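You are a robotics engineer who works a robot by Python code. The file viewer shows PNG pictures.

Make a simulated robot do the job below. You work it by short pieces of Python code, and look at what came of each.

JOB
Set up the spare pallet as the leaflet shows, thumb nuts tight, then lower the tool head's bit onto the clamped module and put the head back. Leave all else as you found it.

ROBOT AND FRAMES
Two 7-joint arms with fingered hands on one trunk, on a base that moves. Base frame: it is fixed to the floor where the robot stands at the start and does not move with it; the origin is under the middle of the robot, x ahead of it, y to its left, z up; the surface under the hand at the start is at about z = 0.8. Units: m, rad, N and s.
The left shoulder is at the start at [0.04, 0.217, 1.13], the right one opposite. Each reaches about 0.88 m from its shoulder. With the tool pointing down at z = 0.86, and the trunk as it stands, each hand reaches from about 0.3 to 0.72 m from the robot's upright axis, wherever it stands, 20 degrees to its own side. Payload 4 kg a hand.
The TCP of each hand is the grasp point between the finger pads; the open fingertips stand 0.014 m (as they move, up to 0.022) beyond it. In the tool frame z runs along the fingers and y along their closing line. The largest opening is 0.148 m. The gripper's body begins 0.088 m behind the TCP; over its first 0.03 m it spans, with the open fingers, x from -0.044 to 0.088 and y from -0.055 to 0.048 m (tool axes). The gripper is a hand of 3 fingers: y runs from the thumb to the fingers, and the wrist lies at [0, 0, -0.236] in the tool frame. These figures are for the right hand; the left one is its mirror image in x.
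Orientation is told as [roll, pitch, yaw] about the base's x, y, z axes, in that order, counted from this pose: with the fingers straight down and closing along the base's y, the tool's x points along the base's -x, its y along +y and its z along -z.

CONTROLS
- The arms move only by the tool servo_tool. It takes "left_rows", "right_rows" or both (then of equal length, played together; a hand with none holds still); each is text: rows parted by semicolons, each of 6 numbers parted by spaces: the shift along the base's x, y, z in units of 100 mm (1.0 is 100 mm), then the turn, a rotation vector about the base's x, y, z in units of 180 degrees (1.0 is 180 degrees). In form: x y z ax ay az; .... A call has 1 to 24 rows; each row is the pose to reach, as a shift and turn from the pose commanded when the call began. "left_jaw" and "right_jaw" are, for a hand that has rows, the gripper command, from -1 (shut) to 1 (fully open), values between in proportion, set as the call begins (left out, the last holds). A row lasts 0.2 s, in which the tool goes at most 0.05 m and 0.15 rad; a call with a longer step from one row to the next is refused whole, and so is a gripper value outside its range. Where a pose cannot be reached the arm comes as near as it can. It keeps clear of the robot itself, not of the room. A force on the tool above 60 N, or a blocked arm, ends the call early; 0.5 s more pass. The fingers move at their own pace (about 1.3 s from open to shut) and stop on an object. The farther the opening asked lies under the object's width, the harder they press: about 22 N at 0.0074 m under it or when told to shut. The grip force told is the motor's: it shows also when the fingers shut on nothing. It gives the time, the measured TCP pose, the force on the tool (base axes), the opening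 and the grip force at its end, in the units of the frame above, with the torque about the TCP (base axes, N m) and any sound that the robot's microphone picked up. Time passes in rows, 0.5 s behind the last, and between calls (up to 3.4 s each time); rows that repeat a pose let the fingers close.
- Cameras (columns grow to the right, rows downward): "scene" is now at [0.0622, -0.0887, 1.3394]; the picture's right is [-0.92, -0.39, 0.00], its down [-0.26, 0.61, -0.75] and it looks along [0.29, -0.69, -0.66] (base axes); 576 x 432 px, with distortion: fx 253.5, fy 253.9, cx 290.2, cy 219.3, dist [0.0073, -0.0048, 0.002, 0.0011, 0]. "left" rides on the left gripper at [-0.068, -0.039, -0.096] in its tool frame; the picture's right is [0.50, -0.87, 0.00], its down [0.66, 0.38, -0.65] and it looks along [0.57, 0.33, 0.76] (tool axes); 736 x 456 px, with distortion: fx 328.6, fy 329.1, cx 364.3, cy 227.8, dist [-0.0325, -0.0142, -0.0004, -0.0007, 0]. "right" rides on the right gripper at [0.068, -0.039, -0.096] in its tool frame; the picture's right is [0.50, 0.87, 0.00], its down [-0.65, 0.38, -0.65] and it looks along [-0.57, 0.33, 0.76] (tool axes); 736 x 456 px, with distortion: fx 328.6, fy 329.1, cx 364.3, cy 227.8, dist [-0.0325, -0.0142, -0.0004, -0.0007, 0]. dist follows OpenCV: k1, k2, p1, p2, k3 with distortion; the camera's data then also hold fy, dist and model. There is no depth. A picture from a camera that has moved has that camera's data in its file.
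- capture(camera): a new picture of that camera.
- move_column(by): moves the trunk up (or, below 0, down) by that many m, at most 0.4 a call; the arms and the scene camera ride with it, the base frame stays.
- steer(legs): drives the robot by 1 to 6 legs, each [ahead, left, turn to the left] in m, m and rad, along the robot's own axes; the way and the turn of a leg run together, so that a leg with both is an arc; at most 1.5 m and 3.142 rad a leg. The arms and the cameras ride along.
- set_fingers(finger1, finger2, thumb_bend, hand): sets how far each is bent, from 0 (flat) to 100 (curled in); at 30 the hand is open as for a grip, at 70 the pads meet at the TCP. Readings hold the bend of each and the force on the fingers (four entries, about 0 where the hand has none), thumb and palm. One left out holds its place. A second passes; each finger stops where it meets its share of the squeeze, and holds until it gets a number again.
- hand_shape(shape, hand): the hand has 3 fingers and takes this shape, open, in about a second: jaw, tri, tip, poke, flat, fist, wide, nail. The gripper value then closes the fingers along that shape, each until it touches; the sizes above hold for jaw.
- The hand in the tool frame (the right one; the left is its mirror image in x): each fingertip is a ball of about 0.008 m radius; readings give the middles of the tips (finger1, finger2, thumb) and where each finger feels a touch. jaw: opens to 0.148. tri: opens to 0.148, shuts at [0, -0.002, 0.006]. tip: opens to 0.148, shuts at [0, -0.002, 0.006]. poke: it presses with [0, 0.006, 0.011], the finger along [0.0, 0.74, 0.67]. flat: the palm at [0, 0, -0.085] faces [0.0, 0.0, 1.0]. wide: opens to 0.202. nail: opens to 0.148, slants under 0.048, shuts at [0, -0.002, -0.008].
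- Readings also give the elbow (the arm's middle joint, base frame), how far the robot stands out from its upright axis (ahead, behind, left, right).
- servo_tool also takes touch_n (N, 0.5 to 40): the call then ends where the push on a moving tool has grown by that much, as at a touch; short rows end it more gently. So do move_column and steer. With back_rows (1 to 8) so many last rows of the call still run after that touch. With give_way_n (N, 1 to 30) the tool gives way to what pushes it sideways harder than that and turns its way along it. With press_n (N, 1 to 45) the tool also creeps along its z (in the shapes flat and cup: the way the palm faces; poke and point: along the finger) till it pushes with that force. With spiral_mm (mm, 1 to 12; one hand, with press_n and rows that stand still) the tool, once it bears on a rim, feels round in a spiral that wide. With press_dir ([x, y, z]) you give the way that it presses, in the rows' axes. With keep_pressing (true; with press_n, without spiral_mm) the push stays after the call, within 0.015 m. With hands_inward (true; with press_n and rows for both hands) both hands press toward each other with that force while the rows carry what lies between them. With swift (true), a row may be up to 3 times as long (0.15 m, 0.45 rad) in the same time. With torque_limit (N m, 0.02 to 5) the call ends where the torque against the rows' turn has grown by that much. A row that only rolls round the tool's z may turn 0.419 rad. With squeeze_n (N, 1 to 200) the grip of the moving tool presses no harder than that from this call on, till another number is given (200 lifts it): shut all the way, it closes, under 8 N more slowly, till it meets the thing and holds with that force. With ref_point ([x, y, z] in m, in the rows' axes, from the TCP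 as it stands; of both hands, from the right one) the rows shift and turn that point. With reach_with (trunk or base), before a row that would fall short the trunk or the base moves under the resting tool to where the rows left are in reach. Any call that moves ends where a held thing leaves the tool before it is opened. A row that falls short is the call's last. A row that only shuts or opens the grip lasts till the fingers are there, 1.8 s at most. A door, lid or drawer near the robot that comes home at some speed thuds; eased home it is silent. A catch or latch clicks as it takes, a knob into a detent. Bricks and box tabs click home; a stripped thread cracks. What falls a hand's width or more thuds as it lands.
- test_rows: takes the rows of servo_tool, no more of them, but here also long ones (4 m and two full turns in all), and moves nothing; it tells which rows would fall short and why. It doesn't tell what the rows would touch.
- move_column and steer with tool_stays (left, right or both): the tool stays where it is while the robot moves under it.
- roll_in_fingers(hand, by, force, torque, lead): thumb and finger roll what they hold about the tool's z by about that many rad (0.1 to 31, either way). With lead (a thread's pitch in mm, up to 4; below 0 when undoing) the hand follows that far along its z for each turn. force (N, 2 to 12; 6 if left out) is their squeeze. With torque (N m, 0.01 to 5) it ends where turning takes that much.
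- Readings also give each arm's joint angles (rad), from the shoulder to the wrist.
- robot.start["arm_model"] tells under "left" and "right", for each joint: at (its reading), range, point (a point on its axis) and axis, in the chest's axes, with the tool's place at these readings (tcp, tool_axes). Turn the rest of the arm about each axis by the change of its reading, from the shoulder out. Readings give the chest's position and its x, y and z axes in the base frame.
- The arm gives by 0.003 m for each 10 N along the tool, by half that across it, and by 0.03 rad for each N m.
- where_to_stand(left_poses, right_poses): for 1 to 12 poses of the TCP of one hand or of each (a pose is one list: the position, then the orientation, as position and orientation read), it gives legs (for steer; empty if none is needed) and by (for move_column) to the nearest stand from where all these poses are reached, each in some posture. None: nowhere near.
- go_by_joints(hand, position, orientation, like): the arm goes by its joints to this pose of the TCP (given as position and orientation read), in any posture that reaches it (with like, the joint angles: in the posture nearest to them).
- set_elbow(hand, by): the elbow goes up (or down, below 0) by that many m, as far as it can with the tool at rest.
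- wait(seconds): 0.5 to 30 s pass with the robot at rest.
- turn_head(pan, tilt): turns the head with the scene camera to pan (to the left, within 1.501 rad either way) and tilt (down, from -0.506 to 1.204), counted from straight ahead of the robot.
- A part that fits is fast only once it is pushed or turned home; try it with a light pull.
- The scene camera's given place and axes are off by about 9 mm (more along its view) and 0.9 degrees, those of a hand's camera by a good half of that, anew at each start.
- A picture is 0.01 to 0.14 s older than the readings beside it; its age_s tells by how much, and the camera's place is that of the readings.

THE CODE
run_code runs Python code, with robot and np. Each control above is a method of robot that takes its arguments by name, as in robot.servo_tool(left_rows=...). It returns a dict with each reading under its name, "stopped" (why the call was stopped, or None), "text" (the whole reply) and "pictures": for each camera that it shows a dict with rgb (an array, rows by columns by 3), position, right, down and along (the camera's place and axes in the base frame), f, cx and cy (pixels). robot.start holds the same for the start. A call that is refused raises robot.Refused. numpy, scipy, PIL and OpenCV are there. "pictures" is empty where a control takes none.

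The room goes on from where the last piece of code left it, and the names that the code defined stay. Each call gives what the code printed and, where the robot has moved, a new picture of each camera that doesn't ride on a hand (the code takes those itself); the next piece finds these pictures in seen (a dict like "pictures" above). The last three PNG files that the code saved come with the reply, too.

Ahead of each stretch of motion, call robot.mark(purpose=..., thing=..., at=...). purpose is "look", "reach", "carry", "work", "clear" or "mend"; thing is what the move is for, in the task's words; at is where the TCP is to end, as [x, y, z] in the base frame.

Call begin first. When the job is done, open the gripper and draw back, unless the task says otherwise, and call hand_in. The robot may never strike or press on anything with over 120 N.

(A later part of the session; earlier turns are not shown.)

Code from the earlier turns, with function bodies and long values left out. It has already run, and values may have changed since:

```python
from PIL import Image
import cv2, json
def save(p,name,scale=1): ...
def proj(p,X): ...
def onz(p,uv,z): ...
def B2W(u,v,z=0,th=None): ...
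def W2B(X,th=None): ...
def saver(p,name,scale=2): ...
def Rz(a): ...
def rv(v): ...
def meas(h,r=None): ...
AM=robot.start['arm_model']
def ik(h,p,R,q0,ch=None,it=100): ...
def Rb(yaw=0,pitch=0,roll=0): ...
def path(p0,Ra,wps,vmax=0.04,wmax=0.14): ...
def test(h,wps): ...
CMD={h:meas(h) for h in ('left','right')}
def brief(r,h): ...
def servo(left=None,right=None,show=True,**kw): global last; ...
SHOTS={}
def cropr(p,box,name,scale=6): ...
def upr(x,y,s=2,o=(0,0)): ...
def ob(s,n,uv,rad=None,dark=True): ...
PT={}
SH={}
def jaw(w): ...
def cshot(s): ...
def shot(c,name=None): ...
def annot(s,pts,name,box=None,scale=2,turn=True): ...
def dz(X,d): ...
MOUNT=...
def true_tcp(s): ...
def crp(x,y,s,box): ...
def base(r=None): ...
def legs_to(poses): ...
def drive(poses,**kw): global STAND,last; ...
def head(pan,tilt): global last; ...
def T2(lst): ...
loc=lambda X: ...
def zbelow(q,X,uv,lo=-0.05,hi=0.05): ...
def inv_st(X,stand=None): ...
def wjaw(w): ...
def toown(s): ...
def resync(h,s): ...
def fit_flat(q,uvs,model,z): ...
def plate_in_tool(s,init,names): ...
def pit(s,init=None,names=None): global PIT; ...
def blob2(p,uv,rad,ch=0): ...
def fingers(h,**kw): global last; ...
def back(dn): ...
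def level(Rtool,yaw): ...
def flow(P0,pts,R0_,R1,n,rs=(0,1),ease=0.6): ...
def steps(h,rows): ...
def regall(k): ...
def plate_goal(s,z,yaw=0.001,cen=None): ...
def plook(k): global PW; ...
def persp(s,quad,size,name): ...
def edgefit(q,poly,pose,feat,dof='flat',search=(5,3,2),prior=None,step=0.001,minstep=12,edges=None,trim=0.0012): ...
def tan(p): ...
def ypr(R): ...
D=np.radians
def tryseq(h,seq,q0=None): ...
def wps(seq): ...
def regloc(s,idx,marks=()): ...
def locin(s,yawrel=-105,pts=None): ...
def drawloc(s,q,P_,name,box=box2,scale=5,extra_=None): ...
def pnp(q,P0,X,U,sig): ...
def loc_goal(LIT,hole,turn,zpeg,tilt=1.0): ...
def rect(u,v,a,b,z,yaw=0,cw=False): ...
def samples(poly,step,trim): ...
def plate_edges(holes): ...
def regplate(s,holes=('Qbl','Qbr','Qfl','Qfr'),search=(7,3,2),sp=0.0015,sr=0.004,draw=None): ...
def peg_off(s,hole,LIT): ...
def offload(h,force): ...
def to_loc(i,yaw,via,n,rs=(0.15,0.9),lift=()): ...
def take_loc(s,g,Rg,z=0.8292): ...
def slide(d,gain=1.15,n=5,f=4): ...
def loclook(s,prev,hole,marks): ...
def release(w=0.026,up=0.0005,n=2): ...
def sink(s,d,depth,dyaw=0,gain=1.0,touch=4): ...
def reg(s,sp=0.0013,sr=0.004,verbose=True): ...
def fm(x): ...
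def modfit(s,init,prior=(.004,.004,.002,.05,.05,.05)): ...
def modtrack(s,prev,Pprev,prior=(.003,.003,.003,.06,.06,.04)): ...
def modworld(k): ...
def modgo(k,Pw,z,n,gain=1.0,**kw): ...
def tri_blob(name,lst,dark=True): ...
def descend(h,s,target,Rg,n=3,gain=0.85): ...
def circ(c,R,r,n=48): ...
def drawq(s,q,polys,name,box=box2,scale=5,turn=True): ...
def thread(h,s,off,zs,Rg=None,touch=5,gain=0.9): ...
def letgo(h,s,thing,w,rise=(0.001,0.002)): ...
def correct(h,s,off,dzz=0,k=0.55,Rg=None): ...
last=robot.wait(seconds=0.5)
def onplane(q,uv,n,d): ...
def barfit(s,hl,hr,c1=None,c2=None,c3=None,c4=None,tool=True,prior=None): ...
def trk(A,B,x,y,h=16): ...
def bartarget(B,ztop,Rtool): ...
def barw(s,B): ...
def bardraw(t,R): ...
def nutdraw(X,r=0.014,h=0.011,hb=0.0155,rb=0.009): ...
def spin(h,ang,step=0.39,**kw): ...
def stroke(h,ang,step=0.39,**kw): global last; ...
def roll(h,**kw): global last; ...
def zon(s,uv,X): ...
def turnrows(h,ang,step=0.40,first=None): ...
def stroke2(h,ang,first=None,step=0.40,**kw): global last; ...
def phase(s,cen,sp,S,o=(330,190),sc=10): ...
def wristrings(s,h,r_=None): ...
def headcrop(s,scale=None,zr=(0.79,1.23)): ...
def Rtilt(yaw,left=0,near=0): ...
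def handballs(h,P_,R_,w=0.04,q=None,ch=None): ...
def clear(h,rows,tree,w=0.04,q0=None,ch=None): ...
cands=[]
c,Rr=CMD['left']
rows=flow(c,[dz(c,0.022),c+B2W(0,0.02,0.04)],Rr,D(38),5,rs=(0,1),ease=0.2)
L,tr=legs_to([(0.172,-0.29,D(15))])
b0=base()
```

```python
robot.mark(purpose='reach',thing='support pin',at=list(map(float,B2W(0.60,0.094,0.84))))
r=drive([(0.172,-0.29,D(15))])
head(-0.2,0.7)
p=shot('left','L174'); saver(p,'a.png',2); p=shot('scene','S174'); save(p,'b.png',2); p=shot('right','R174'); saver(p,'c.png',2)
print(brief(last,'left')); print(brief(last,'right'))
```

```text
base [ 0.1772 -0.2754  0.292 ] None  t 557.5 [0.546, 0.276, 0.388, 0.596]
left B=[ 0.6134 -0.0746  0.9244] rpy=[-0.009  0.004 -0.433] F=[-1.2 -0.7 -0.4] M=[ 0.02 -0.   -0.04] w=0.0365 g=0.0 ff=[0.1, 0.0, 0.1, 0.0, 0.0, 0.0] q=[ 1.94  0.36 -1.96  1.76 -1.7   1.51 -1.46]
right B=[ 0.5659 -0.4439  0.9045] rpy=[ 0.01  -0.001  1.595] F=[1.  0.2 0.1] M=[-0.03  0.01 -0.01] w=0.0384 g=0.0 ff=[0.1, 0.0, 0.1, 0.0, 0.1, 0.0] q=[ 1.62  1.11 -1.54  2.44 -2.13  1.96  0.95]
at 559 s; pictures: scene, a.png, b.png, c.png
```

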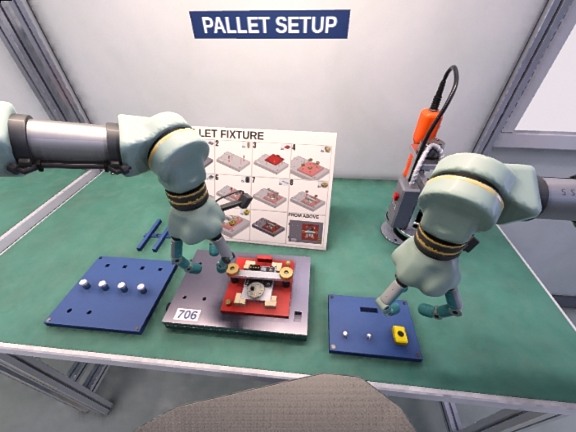

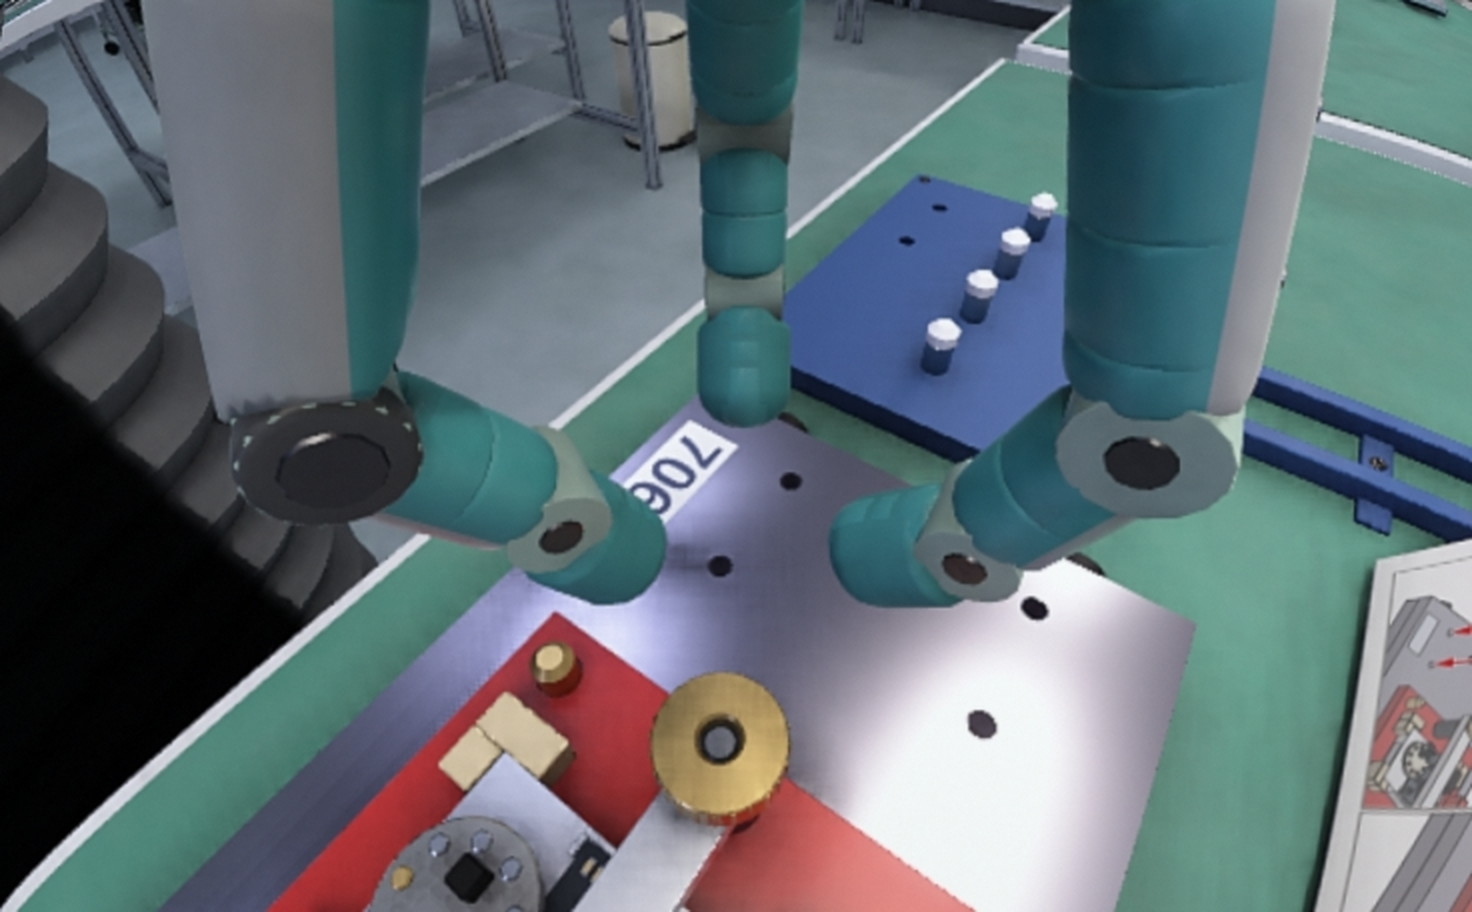

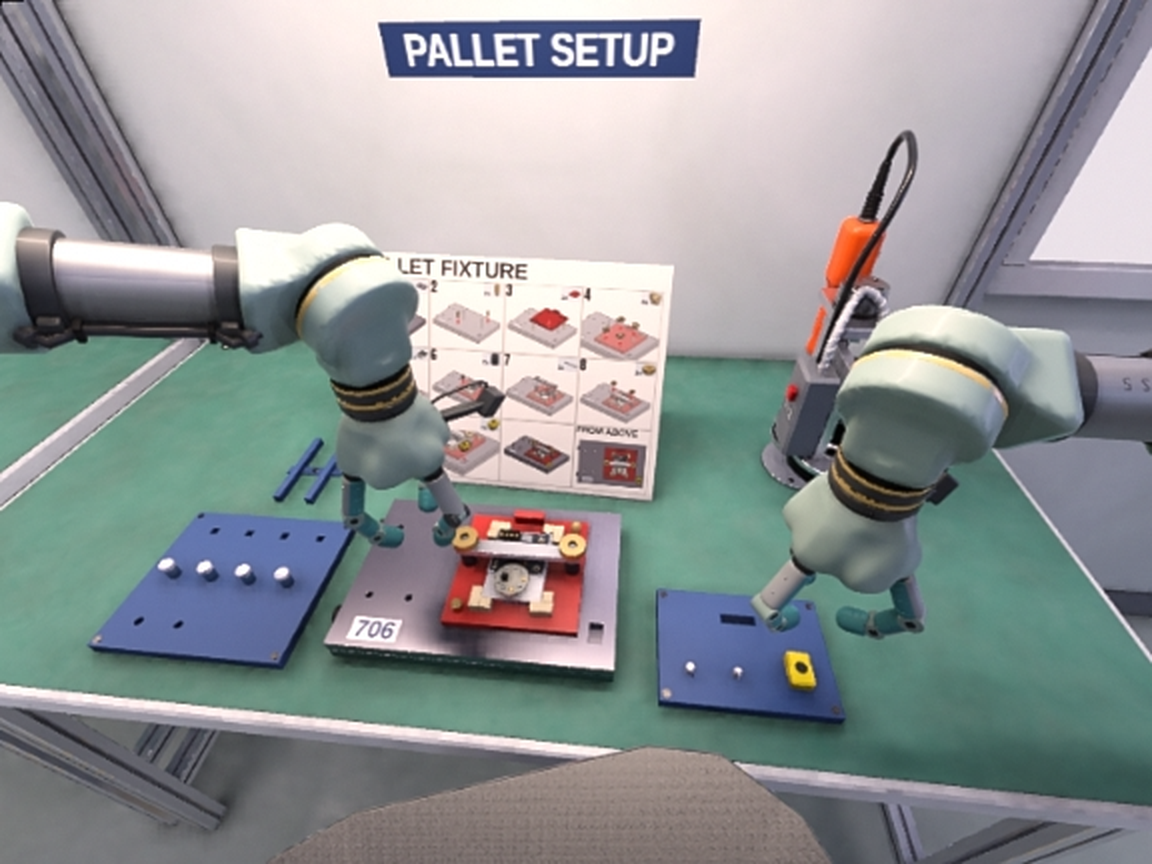

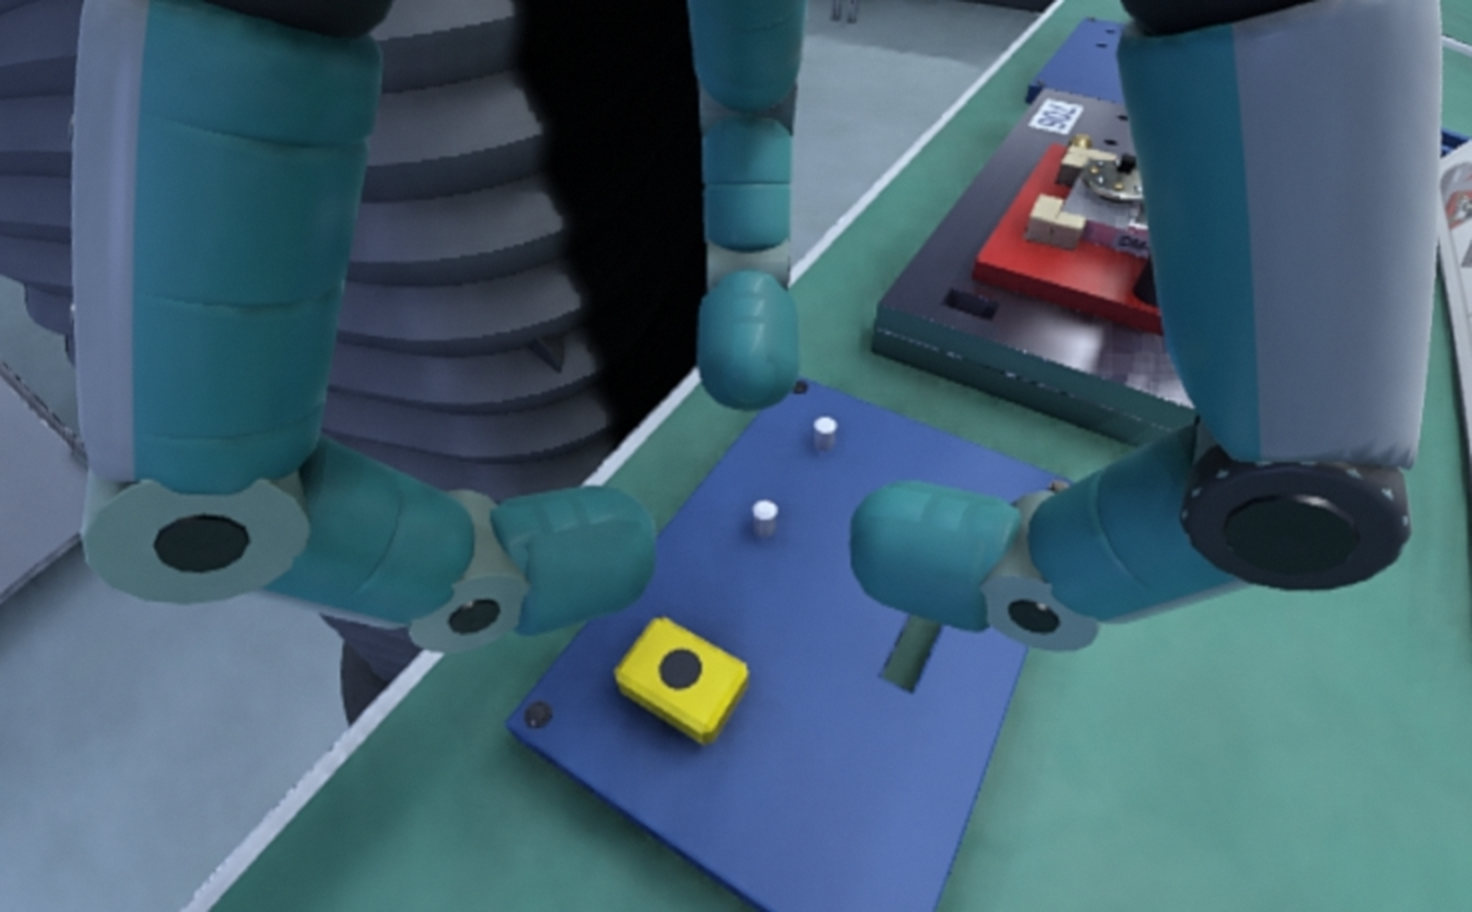

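```python
import inspect
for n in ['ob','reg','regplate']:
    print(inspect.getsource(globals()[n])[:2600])
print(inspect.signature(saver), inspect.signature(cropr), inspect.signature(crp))
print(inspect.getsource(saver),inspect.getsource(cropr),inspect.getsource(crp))
print({k:np.round(W2B(v),4).tolist() for k,v in PT.items()})
for s in ['L174','R174']:
    Image.fromarray(cv2.resize(SHOTS[s]['rgb'][::-1,::-1],None,fx=2,fy=2,interpolation=cv2.INTER_CUBIC)).save(s+'.png')
Image.fromarray(cv2.resize(SHOTS['S174']['rgb'],None,fx=2.4,fy=2.4,interpolation=cv2.INTER_CUBIC)).save('S174.png')
```

```text
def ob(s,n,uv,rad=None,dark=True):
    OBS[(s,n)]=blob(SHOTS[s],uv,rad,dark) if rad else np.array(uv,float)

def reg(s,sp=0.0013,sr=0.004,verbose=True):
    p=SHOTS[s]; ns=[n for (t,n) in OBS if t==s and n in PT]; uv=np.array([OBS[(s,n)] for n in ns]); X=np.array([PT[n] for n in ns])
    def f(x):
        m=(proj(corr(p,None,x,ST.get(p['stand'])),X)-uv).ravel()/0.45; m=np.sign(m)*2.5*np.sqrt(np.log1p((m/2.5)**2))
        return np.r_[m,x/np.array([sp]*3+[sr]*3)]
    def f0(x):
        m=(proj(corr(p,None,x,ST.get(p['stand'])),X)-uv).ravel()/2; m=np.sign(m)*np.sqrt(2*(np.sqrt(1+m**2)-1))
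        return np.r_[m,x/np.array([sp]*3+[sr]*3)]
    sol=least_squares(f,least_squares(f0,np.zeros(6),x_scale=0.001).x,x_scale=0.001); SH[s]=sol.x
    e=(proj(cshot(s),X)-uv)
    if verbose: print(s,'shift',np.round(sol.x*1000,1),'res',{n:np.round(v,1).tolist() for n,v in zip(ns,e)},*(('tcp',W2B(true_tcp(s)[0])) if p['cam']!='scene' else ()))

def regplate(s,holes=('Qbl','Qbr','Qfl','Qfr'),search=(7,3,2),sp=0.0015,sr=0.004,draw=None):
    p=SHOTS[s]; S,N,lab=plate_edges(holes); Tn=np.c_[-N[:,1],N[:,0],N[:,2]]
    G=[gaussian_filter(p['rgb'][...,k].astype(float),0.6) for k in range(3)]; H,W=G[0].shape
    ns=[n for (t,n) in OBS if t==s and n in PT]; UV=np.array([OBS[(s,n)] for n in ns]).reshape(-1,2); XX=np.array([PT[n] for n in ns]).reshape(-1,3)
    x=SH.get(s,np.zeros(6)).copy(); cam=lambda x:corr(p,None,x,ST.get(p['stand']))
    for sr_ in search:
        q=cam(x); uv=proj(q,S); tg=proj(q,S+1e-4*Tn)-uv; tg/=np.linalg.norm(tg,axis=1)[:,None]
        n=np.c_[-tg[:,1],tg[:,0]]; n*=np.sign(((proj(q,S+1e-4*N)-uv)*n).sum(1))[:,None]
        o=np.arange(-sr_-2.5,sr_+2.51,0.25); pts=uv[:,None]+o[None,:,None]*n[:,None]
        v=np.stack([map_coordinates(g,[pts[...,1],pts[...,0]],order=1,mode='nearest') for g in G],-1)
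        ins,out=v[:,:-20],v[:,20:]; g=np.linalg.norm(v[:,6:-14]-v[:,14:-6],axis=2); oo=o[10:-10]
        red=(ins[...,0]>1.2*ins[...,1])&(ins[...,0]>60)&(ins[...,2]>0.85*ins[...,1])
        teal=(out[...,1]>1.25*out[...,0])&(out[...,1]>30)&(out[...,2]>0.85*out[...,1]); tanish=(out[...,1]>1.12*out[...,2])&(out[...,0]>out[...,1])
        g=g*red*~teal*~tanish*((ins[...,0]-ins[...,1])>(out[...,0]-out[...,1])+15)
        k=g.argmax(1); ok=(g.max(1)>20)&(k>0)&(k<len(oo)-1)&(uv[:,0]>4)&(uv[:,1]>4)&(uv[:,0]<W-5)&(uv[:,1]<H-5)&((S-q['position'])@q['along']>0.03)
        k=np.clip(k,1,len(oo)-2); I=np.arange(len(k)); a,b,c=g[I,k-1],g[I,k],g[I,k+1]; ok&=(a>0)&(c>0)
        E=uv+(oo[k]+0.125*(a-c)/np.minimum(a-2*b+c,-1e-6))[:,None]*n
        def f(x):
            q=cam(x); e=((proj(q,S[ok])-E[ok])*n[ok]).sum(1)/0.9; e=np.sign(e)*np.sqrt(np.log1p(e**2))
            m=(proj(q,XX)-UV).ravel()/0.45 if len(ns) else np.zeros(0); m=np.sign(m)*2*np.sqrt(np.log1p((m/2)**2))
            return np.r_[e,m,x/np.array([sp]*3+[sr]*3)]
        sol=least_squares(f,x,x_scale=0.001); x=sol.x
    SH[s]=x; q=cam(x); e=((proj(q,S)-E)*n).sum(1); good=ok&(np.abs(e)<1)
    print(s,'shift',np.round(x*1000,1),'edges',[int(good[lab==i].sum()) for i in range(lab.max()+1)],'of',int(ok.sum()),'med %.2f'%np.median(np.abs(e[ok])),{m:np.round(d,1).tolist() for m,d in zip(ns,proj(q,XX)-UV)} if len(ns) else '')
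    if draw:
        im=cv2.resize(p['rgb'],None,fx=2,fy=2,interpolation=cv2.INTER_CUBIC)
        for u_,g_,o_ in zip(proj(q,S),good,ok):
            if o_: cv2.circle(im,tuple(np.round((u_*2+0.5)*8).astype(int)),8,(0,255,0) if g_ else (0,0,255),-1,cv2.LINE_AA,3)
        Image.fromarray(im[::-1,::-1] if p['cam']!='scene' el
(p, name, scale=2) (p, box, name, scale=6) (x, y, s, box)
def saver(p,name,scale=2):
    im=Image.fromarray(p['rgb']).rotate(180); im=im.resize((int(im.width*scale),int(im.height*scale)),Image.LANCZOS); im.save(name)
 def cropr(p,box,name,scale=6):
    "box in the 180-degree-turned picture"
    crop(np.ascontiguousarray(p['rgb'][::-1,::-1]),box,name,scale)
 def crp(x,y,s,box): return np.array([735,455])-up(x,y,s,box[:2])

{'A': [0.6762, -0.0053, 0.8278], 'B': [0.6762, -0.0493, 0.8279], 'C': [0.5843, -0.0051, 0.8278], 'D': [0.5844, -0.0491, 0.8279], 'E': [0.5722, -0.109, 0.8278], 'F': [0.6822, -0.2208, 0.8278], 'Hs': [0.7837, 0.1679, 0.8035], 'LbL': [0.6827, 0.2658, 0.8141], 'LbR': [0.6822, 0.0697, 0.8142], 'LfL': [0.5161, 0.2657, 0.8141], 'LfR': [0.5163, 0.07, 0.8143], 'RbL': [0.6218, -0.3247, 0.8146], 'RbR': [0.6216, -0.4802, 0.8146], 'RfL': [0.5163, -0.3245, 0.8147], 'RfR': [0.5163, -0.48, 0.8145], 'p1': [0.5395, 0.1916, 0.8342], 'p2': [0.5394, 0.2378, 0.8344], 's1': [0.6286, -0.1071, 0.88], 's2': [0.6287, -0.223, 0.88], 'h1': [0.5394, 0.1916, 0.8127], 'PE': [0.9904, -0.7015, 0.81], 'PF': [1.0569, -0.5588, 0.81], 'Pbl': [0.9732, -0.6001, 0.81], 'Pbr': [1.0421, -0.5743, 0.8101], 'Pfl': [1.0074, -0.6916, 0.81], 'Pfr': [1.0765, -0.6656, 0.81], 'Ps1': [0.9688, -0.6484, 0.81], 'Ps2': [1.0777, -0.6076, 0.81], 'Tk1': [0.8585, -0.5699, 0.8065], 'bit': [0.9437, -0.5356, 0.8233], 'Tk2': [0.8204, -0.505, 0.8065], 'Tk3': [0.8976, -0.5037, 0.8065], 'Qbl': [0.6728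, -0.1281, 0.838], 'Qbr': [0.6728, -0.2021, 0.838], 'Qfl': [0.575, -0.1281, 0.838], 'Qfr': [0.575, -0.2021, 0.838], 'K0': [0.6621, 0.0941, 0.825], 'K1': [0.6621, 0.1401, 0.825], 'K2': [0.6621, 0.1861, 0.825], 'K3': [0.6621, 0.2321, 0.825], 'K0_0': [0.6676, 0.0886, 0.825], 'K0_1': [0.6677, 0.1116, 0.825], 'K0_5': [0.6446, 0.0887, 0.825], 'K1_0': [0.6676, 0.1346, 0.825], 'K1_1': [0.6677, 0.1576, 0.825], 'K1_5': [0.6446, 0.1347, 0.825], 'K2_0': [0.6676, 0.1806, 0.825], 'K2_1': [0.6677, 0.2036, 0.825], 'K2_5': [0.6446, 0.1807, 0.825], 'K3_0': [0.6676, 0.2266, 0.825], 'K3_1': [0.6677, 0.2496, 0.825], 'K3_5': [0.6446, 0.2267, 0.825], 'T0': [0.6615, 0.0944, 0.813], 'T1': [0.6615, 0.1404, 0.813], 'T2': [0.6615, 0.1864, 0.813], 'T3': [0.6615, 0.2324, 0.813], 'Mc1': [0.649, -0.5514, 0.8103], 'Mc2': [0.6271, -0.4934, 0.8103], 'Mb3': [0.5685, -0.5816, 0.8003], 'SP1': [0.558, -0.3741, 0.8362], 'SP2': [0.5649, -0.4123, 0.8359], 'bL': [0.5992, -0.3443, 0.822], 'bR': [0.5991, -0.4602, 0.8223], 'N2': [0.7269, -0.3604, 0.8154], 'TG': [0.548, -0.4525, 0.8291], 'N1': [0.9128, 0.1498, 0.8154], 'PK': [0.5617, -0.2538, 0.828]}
at 559 s; pictures: L174.png, R174.png, S174.png
```

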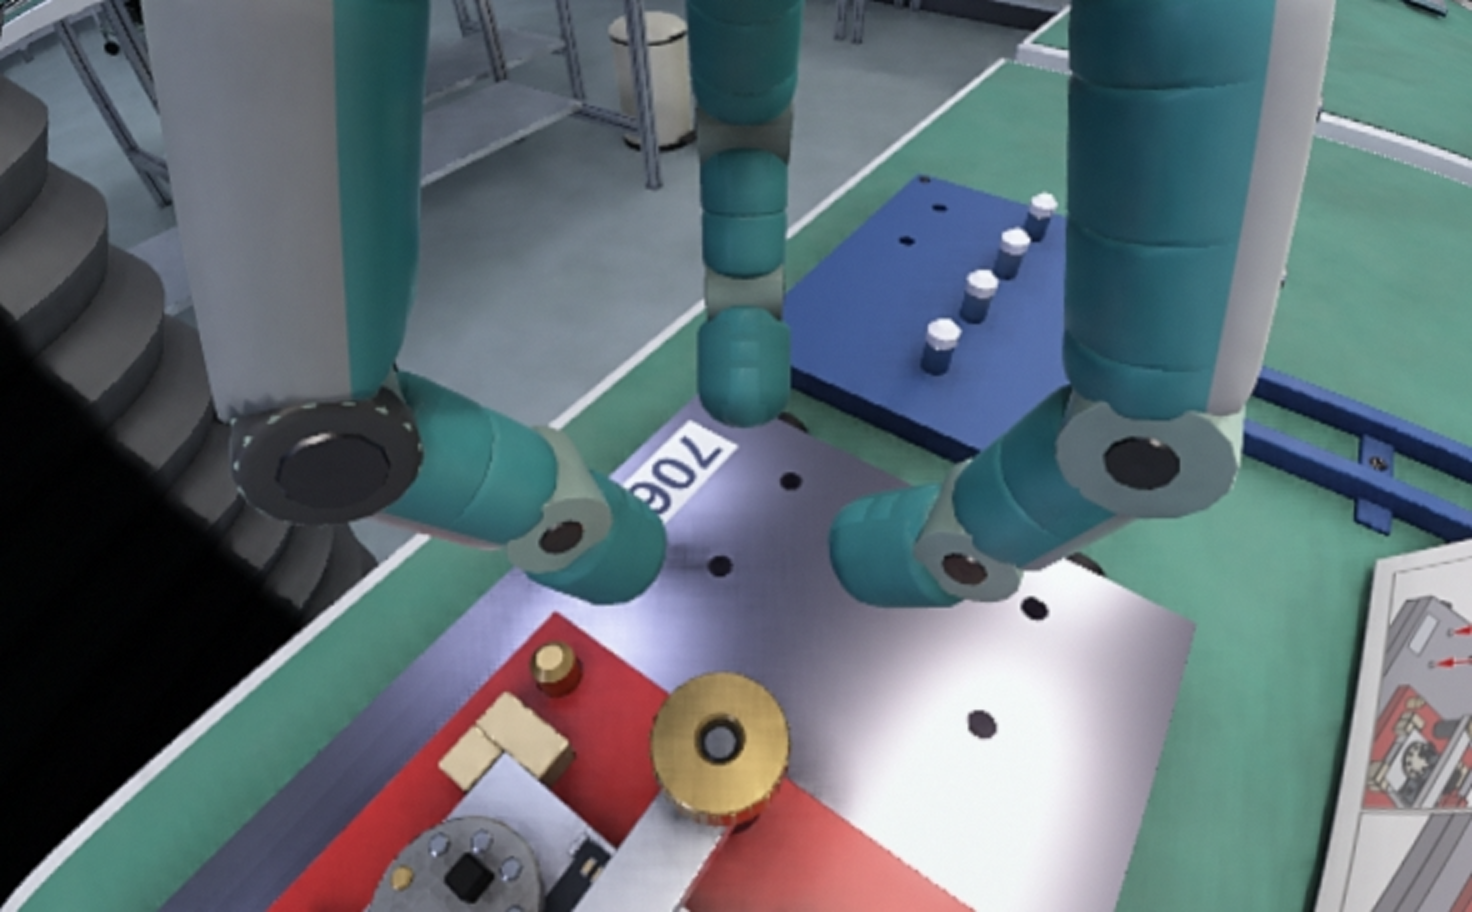

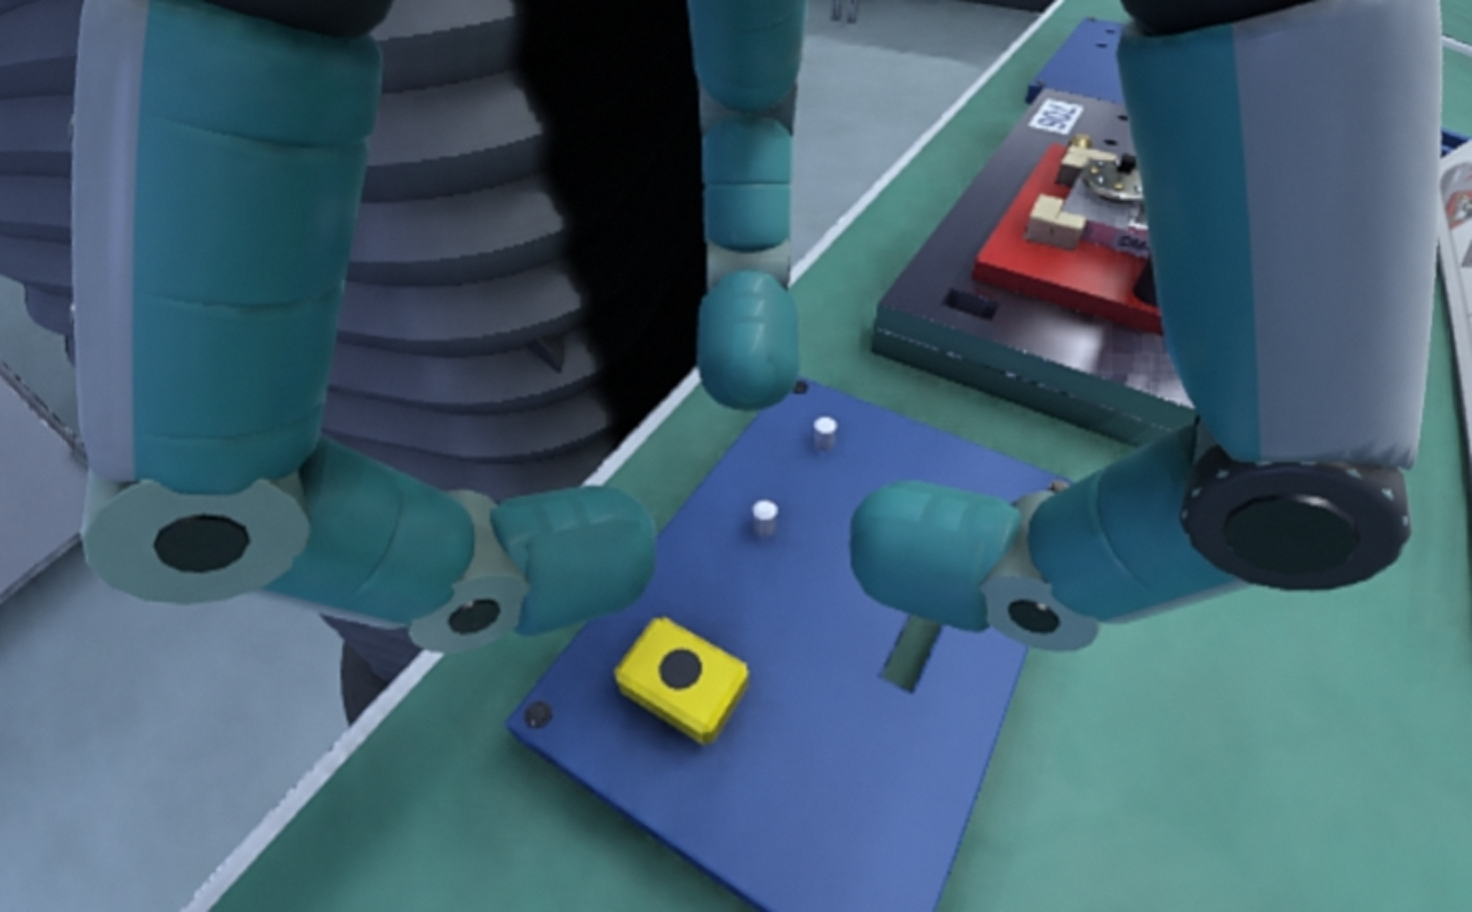

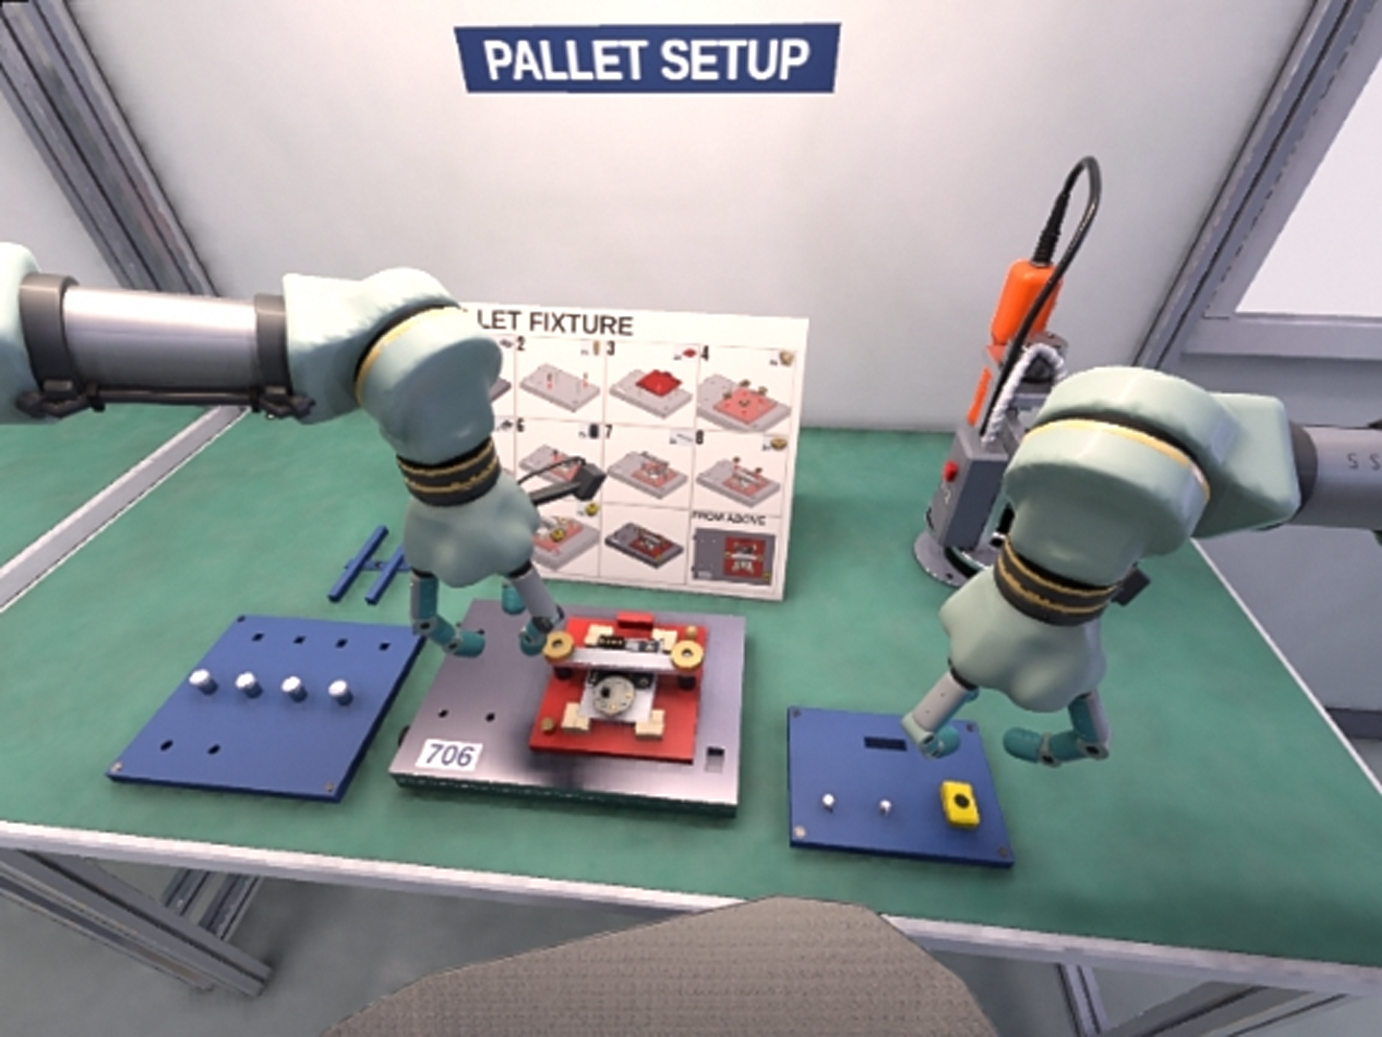

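```python
ob('L174','C',upr(790,481),8); ob('L174','D',upr(720,566),8); ob('L174','A',upr(1034,608),9); ob('L174','B',upr(982,724),10)
ob('L174','h1',upr(907,241),6); ob('L174','LfL',upr(924,179),4)
reg('L174',sp=0.002); regplate('L174',holes=(),sp=0.002); print(W2B(true_tcp('L174')[0]),W2B(meas('left')[0]),W2B(CMD['left'][0]))
ob('R174','RfR',upr(538,714),10); ob('R174','RfL',upr(800,387),5)
reg('R174',sp=0.002); print(W2B(meas('right')[0]))
cropr(SHOTS['L174'],(440,85,545,200),'a.png',9)
cropr(SHOTS['L124'],(270,250,440,456),'b.png',5)
print([ (s,SHOTS[s]['stand'],s in SH) for s in SHOTS if s[0]=='L' and s[1:].isdigit() and int(s[1:])>100])
```

```text
L174 shift [ 0.1  0.4  0.7 -3.   2.1  1.5] res {'C': [0.1, 0.3], 'D': [-0.2, 0.4], 'A': [-0.1, -0.0], 'B': [0.0, -0.3], 'h1': [0.1, -0.7], 'LfL': [0.2, 0.2]} tcp [ 0.6129 -0.0739  0.9231]
L174 shift [-0.1  0.2  1.6 -4.3  3.3  0.3] edges [61] of 61 med 0.16 {'C': [-0.2, 0.0], 'D': [-0.6, 0.1], 'A': [-0.0, 0.0], 'B': [-0.1, -0.1], 'h1': [0.2, -0.9], 'LfL': [0.3, 0.2]}
[ 0.6128 -0.0742  0.924 ] [ 0.6134 -0.0746  0.9244] [ 0.6136 -0.0751  0.9245]
R174 shift [-0.2  0.9 -1.   0.2 -0.1  1.4] res {'RfR': [-0.1, 0.0], 'RfL': [0.1, -0.0]} tcp [ 0.5653 -0.4428  0.9042]
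[ 0.5659 -0.4439  0.9045]
[('L101', 6, True), ('L109', 6, True), ('L110', 6, True), ('L111', 6, True), ('L112', 6, True), ('L113', 6, True), ('L114', 6, True), ('L115', 6, True), ('L116', 6, True), ('L118', 6, True), ('L119', 6, False), ('L120', 6, False), ('L121', 6, True), ('L122', 6, True), ('L123', 6, False), ('L124', 6, True), ('L125', 6, False), ('L136', 6, True), ('L137', 6, False), ('L138', 6, False), ('L139', 6, False), ('L142', 6, True), ('L143', 6, False), ('L144', 6, False), ('L145', 6, False), ('L146', 6, True), ('L147', 6, False), ('L148', 6, False), ('L153', 7, True), ('L154', 7, False), ('L155', 7, True), ('L156', 7, True), ('L157', 7, True), ('L158', 7, True), ('L159', 7, True), ('L160', 7, True), ('L161', 7, True), ('L162', 7, True), ('L163', 7, True), ('L164', 7, True), ('L165', 7, True), ('L166', 7, True), ('L167', 7, True), ('L168', 7, True), ('L169', 7, True), ('L170', 7, True), ('L171', 7, True), ('L172', 7, True), ('L173', 7, True), ('L174', 8, True)]
at 559 s; pictures: a.png, b.png
```

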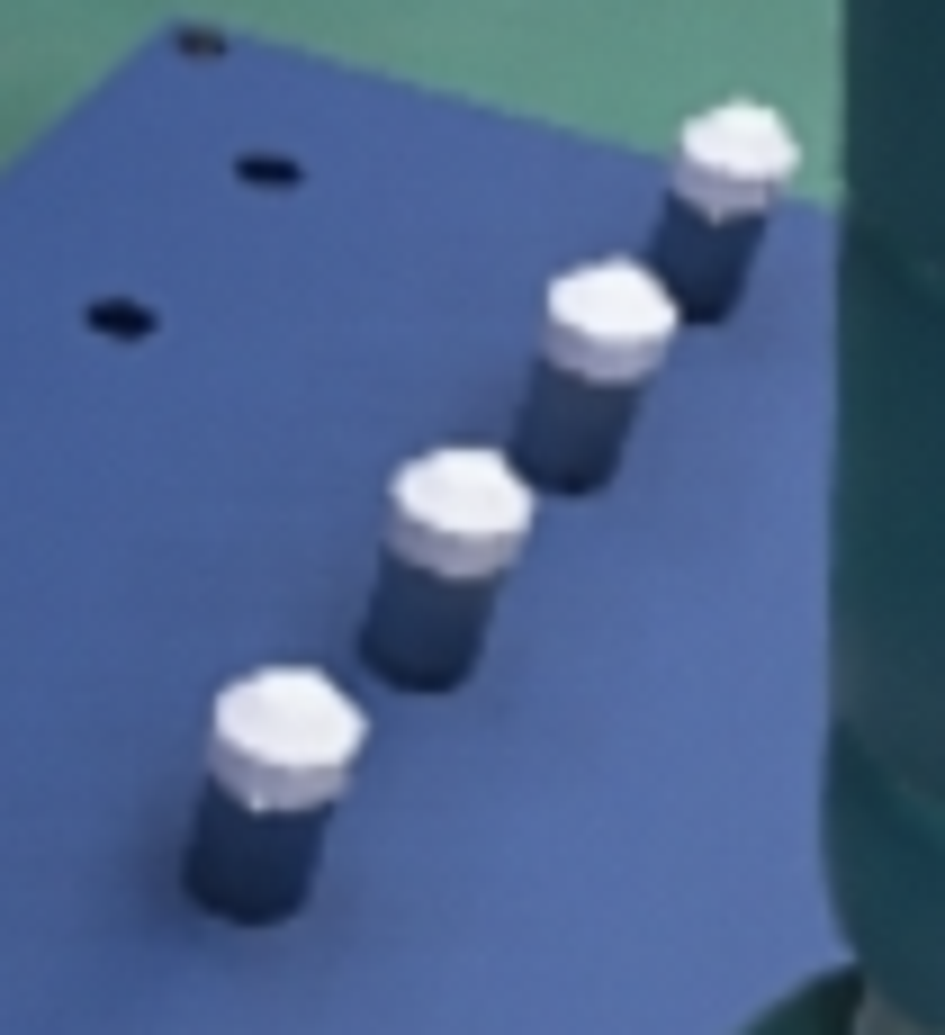

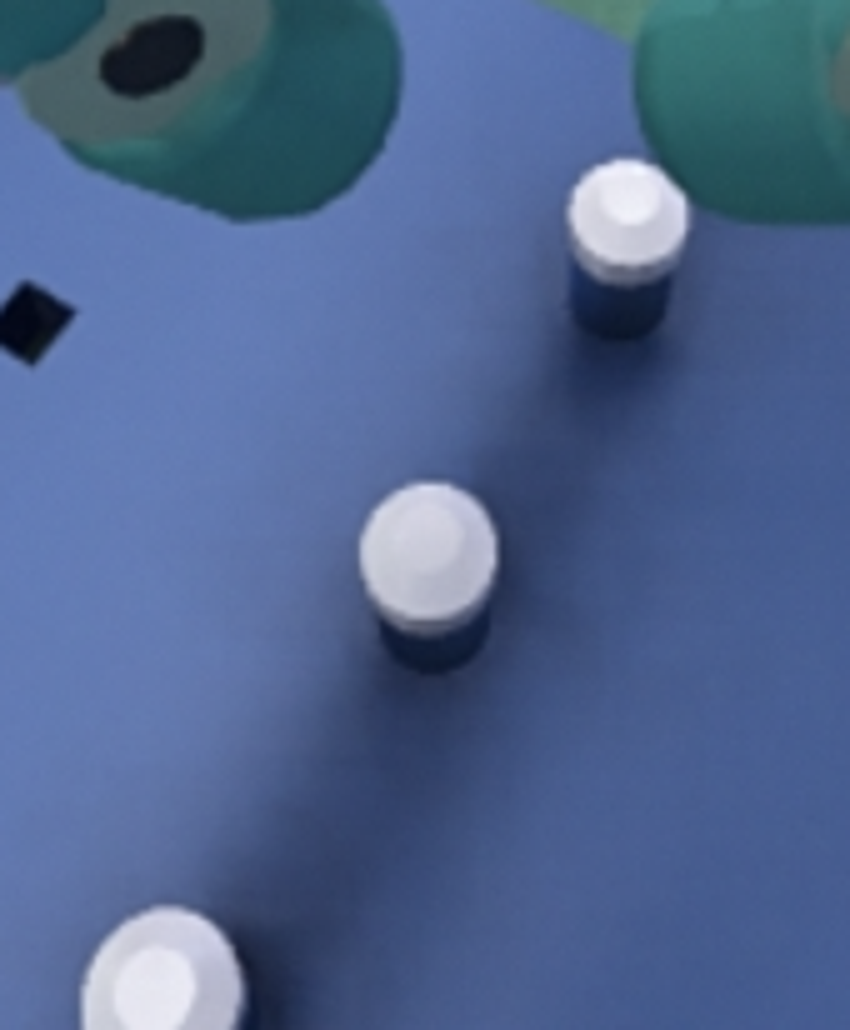

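```python
b1=(440,85,545,200); b2=(270,250,440,456)
big174=[(290,725),(462,498),(610,305),(738,148)]; top174=[(292,688),(468,468),(616,278),(743,120)]
big124=[(628,213),(428,549),(163,995)]; top124=[(630,198),(427,535),(153,992)]
for xy in big124: print('124',np.round(W2B(onz(cshot('L124'),crp(*xy,5,b2),0.835)),4))
for xy in big174: print('174',np.round(W2B(onz(cshot('L174'),crp(*xy,9,b1),0.835)),4))
for i in range(3):
  for j in range(4):
    X,e=T2([('L174',crp(*big174[j],9,b1)),('L124',crp(*big124[i],5,b2))])
    X2,e2=T2([('L174',crp(*top174[j],9,b1)),('L124',crp(*top124[i],5,b2))])
    if 0.82<X[2]<0.85: print(i,j,np.round(W2B(X),4),e,np.round(W2B(X2),4),e2)
```

```text
124 [0.5973 0.0999 0.835 ]
124 [0.5973 0.1458 0.835 ]
124 [0.5972 0.1918 0.835 ]
174 [0.5977 0.0996 0.835 ]
174 [0.5973 0.1458 0.835 ]
174 [0.5971 0.1924 0.835 ]
174 [0.5977 0.2372 0.835 ]
0 0 [0.5975 0.0998 0.8348] [array([0.2, 0. ]), array([0.3, 0.1])] [0.597  0.1    0.8389] [array([-0.2, -0. ]), array([-0.3, -0.1])]
1 1 [0.5973 0.1458 0.835 ] [array([-0., -0.]), array([-0.1, -0. ])] [0.5972 0.1457 0.8387] [array([-0.2, -0. ]), array([-0.4, -0.1])]
2 2 [0.5972 0.1918 0.8353] [array([ 0., -0.]), array([0.1, 0. ])] [0.5971 0.192  0.8386] [array([-0.2,  0. ]), array([-0.5, -0.2])]
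at 559 s; pictures: none, as the robot has not moved
```

```python
for i in range(4): PT['U%d'%i]=B2W(0.5973,0.0998+0.046*i,0.8387)
q=cshot('L124'); print('dia',27.4*np.dot(PT['U1']-q['position'],q['along'])/q['f'])
PT['h2']=B2W(0.5394,0.2378,0.8127)
for yaw in (0,120):
    R=Rb(D(yaw))
    print(yaw,test('left',[(dz(PT['U0'],0.04),R),(dz(PT['U0'],-0.007),R),(dz(PT['A'],0.06),R),(dz(PT['A'],0.019),R),(dz(PT['U3'],0.04),R),(dz(PT['U3'],-0.007),R),(dz(PT['D'],0.06),R),(dz(PT['D'],0.019),R),(dz(PT['B'],0.019),R)])[:400])
print(last['left_joints'] if 'left_joints' in last else [k for k in last])
```

```text
dia 0.013974099202610881
0 every row is in reach
left fingertips at the last pose, as now bent (base frame): [[0.625, -0.313, 0.84], [0.584, -0.295, 0.84], [0.59, -0.34, 0.84]]
120 every row is in reach
left fingertips at the last pose, as now bent (base frame): [[0.585, -0.296, 0.84], [0.59, -0.34, 0.84], [0.626, -0.313, 0.84]]
['stopped', 'text', 'clock', 'left_position', 'left_orientation', 'left_force', 'left_moment', 'left_gripper_width', 'left_grip_force', 'left_shape', 'left_bend', 'left_finger forces', 'left_fingertips', 'left_joint angles', 'left_elbow', 'right_position', 'right_orientation', 'right_force', 'right_moment', 'right_gripper_width', 'right_grip_force', 'right_shape', 'right_bend', 'right_finger forces', 'right_fingertips', 'right_joint angles', 'right_elbow', 'trunk travel left (down, up)', 'robot x, y, heading', 'stands out', 'chest position', 'chest axes', 'head pan, tilt', 'pictures']
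at 559 s; pictures: scene
```

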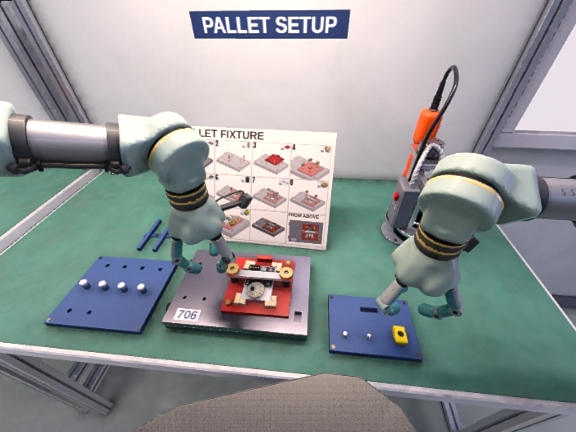

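```python
print(AM['left']['range'])
for yaw in (0,120):
    q=np.array(last['left_joint angles']); c=meas('left')
    for n,z in (('U0',-0.007),('A',0.019),('U3',-0.007),('D',0.019),('B',0.019)):
        for p_,R_ in path(*c,[(dz(PT[n],z),Rb(D(yaw)))]): q,e=ik('left',p_,R_,q)
        c=(p_,R_); print(yaw,n,np.round(q,2),round(e,4))
def vis(h,P_,R_,names):
    m,M=MOUNT[h]; q=dict(SHOTS[h[0].upper()+'174']); q.update(position=P_+R_@m,right=R_@M[0],down=R_@M[1],along=R_@M[2])
    out={}
    for n in names:
        uv=proj(q,PT[n])[0]
        if 0<uv[0]<736 and 0<uv[1]<456 and np.dot(PT[n]-q['position'],q['along'])>0.03: out[n]=tuple(np.round((np.array([735,455])-uv)*2).astype(int).tolist())
    return out
names='A B C D E LbL LbR LfL LfR h1 h2 T0 T1 T2 T3 s1 U0 U1 U2 U3'.split()
for yaw in (0,120):
    for n,z in (('U0',0.015),('A',0.04),('C',0.04),('U3',0.015)):
        print(yaw,n,vis('left',dz(PT[n],z),Rb(D(yaw)),names))
```

```text
[[-1.15192, 2.96706], [-0.40143, 2.56563], [-2.56563, 2.56563], [0.03491, 2.51327], [-2.86234, 2.86234], [-2.86234, 2.86234], [-3.00197, 3.00197]]
0 U0 [ 1.8   0.69 -2.1   1.69 -1.83  1.39 -1.33] 0.0
0 A [ 1.76  0.36 -2.02  1.43 -1.75  1.45 -1.29] 0.0
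0 U3 [ 1.79  0.82 -2.15  1.38 -1.74  1.42 -1.8 ] 0.0
0 D [ 1.79  0.45 -2.    1.88 -1.88  1.42 -0.9 ] 0.0
0 B [ 1.75  0.29 -2.    1.44 -1.76  1.46 -1.2 ] 0.0
120 U0 [ 1.7   0.72 -1.95  1.69 -1.94  1.51  0.73] 0.0
120 A [ 1.68  0.39 -1.89  1.43 -1.89  1.57  0.77] 0.0
120 U3 [ 1.71  0.85 -1.99  1.38 -1.86  1.52  0.28] 0.0
120 D [ 1.7   0.48 -1.86  1.88 -2.    1.57  1.15] 0.0
120 B [ 1.67  0.31 -1.87  1.44 -1.9   1.58  0.86] 0.0
0 U0 {'C': (215, 735), 'LbL': (1455, 542), 'LfL': (1005, 234), 'LfR': (513, 412), 'h1': (894, 328), 'h2': (995, 288), 'T0': (894, 867), 'T1': (1072, 735), 'T2': (1210, 628), 'T3': (1317, 542), 'U0': (741, 520), 'U1': (915, 437), 'U2': (1055, 370), 'U3': (1169, 316)}
0 A {'A': (741, 582), 'B': (563, 672), 'C': (596, 358), 'D': (456, 408), 'E': (236, 458), 'LbL': (1341, 305), 'LbR': (981, 505), 'LfL': (1032, 138), 'LfR': (707, 234), 'h1': (957, 192), 'h2': (1027, 170), 'T0': (992, 430), 'T1': (1090, 381), 'T2': (1174, 338), 'T3': (1246, 302), 's1': (99, 472), 'U0': (891, 255), 'U1': (989, 221), 'U2': (1074, 192), 'U3': (1147, 168)}
0 C {'C': (741, 582), 'D': (564, 672), 'E': (263, 760), 'LbR': (1275, 805), 'LfL': (1182, 217), 'LfR': (831, 356), 'h1': (1116, 292), 'h2': (1188, 261), 'T0': (1256, 671), 'T1': (1352, 585), 'T2': (1427, 514), 'U0': (1107, 423), 'U1': (1211, 366), 'U2': (1295, 319), 'U3': (1363, 281)}
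0 U3 {'LbL': (1113, 871), 'LfL': (690, 347), 'h1': (481, 492), 'h2': (640, 428), 'T3': (894, 867), 'U0': (1, 862), 'U1': (261, 746), 'U2': (525, 622), 'U3': (741, 520)}
120 U0 {'A': (499, 274), 'B': (529, 206), 'C': (781, 273), 'D': (777, 205), 'E': (800, 135), 'LbR': (423, 480), 'LfR': (1046, 480), 'T0': (477, 563), 'T1': (418, 762), 'U0': (741, 520), 'U1': (741, 754)}
120 A {'A': (741, 582), 'B': (741, 442), 'C': (1128, 581), 'D': (1069, 443), 'E': (1046, 312), 's1': (912, 163)}
120 C {'A': (356, 579), 'B': (415, 442), 'C': (741, 582), 'D': (741, 442), 'E': (777, 311), 's1': (583, 162)}
120 U3 {'A': (573, 105), 'B': (588, 71), 'C': (769, 104), 'D': (767, 70), 'E': (785, 33), 'LbL': (337, 695), 'LbR': (532, 214), 'LfL': (1128, 696), 'LfR': (942, 213), 'h1': (946, 439), 'h2': (986, 583), 'T0': (573, 249), 'T1': (549, 325), 'T2': (518, 425), 'T3': (477, 563), 'U0': (741, 191), 'U1': (741, 266), 'U2': (741, 370), 'U3': (741, 520)}
at 559 s; pictures: none, as the robot has not moved
```

```python
RU=Rb(0)
robot.mark(purpose='reach',thing='support pin',at=list(map(float,dz(PT['U0'],-0.007))))
rows=flow(CMD['left'][0],[B2W(0.604,0.02,0.915),B2W(0.598,0.088,0.882),dz(PT['U0'],0.013)],CMD['left'][1],RU,8,rs=(0,0.8))
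print(steps('left',rows))
servo(left=rows,left_jaw=jaw(0.030),squeeze_n=14)
shot('left','L175')
annot('L175',{n:PT[n] for n in names},'a.png')
```

```text
(np.float64(0.03534108119657881), np.float64(0.07730682492559054))
left B=[0.5985 0.1012 0.852 ] rpy=[-0.005  0.001  0.002] F=[ 0.2 -0.4 -0.2] M=[ 0.01 -0.03 -0.01] w=0.0318 g=0.1 ff=[0.0, 0.1, 0.1, 0.0, 0.0, 0.1] q=[ 1.84  0.71 -2.09  1.72 -1.82  1.43 -1.34]
  t=561.6 stopped=None left joints allow a turn about the tool's z of: [1.571, -4.887]
at 562 s; pictures: scene, a.png
```

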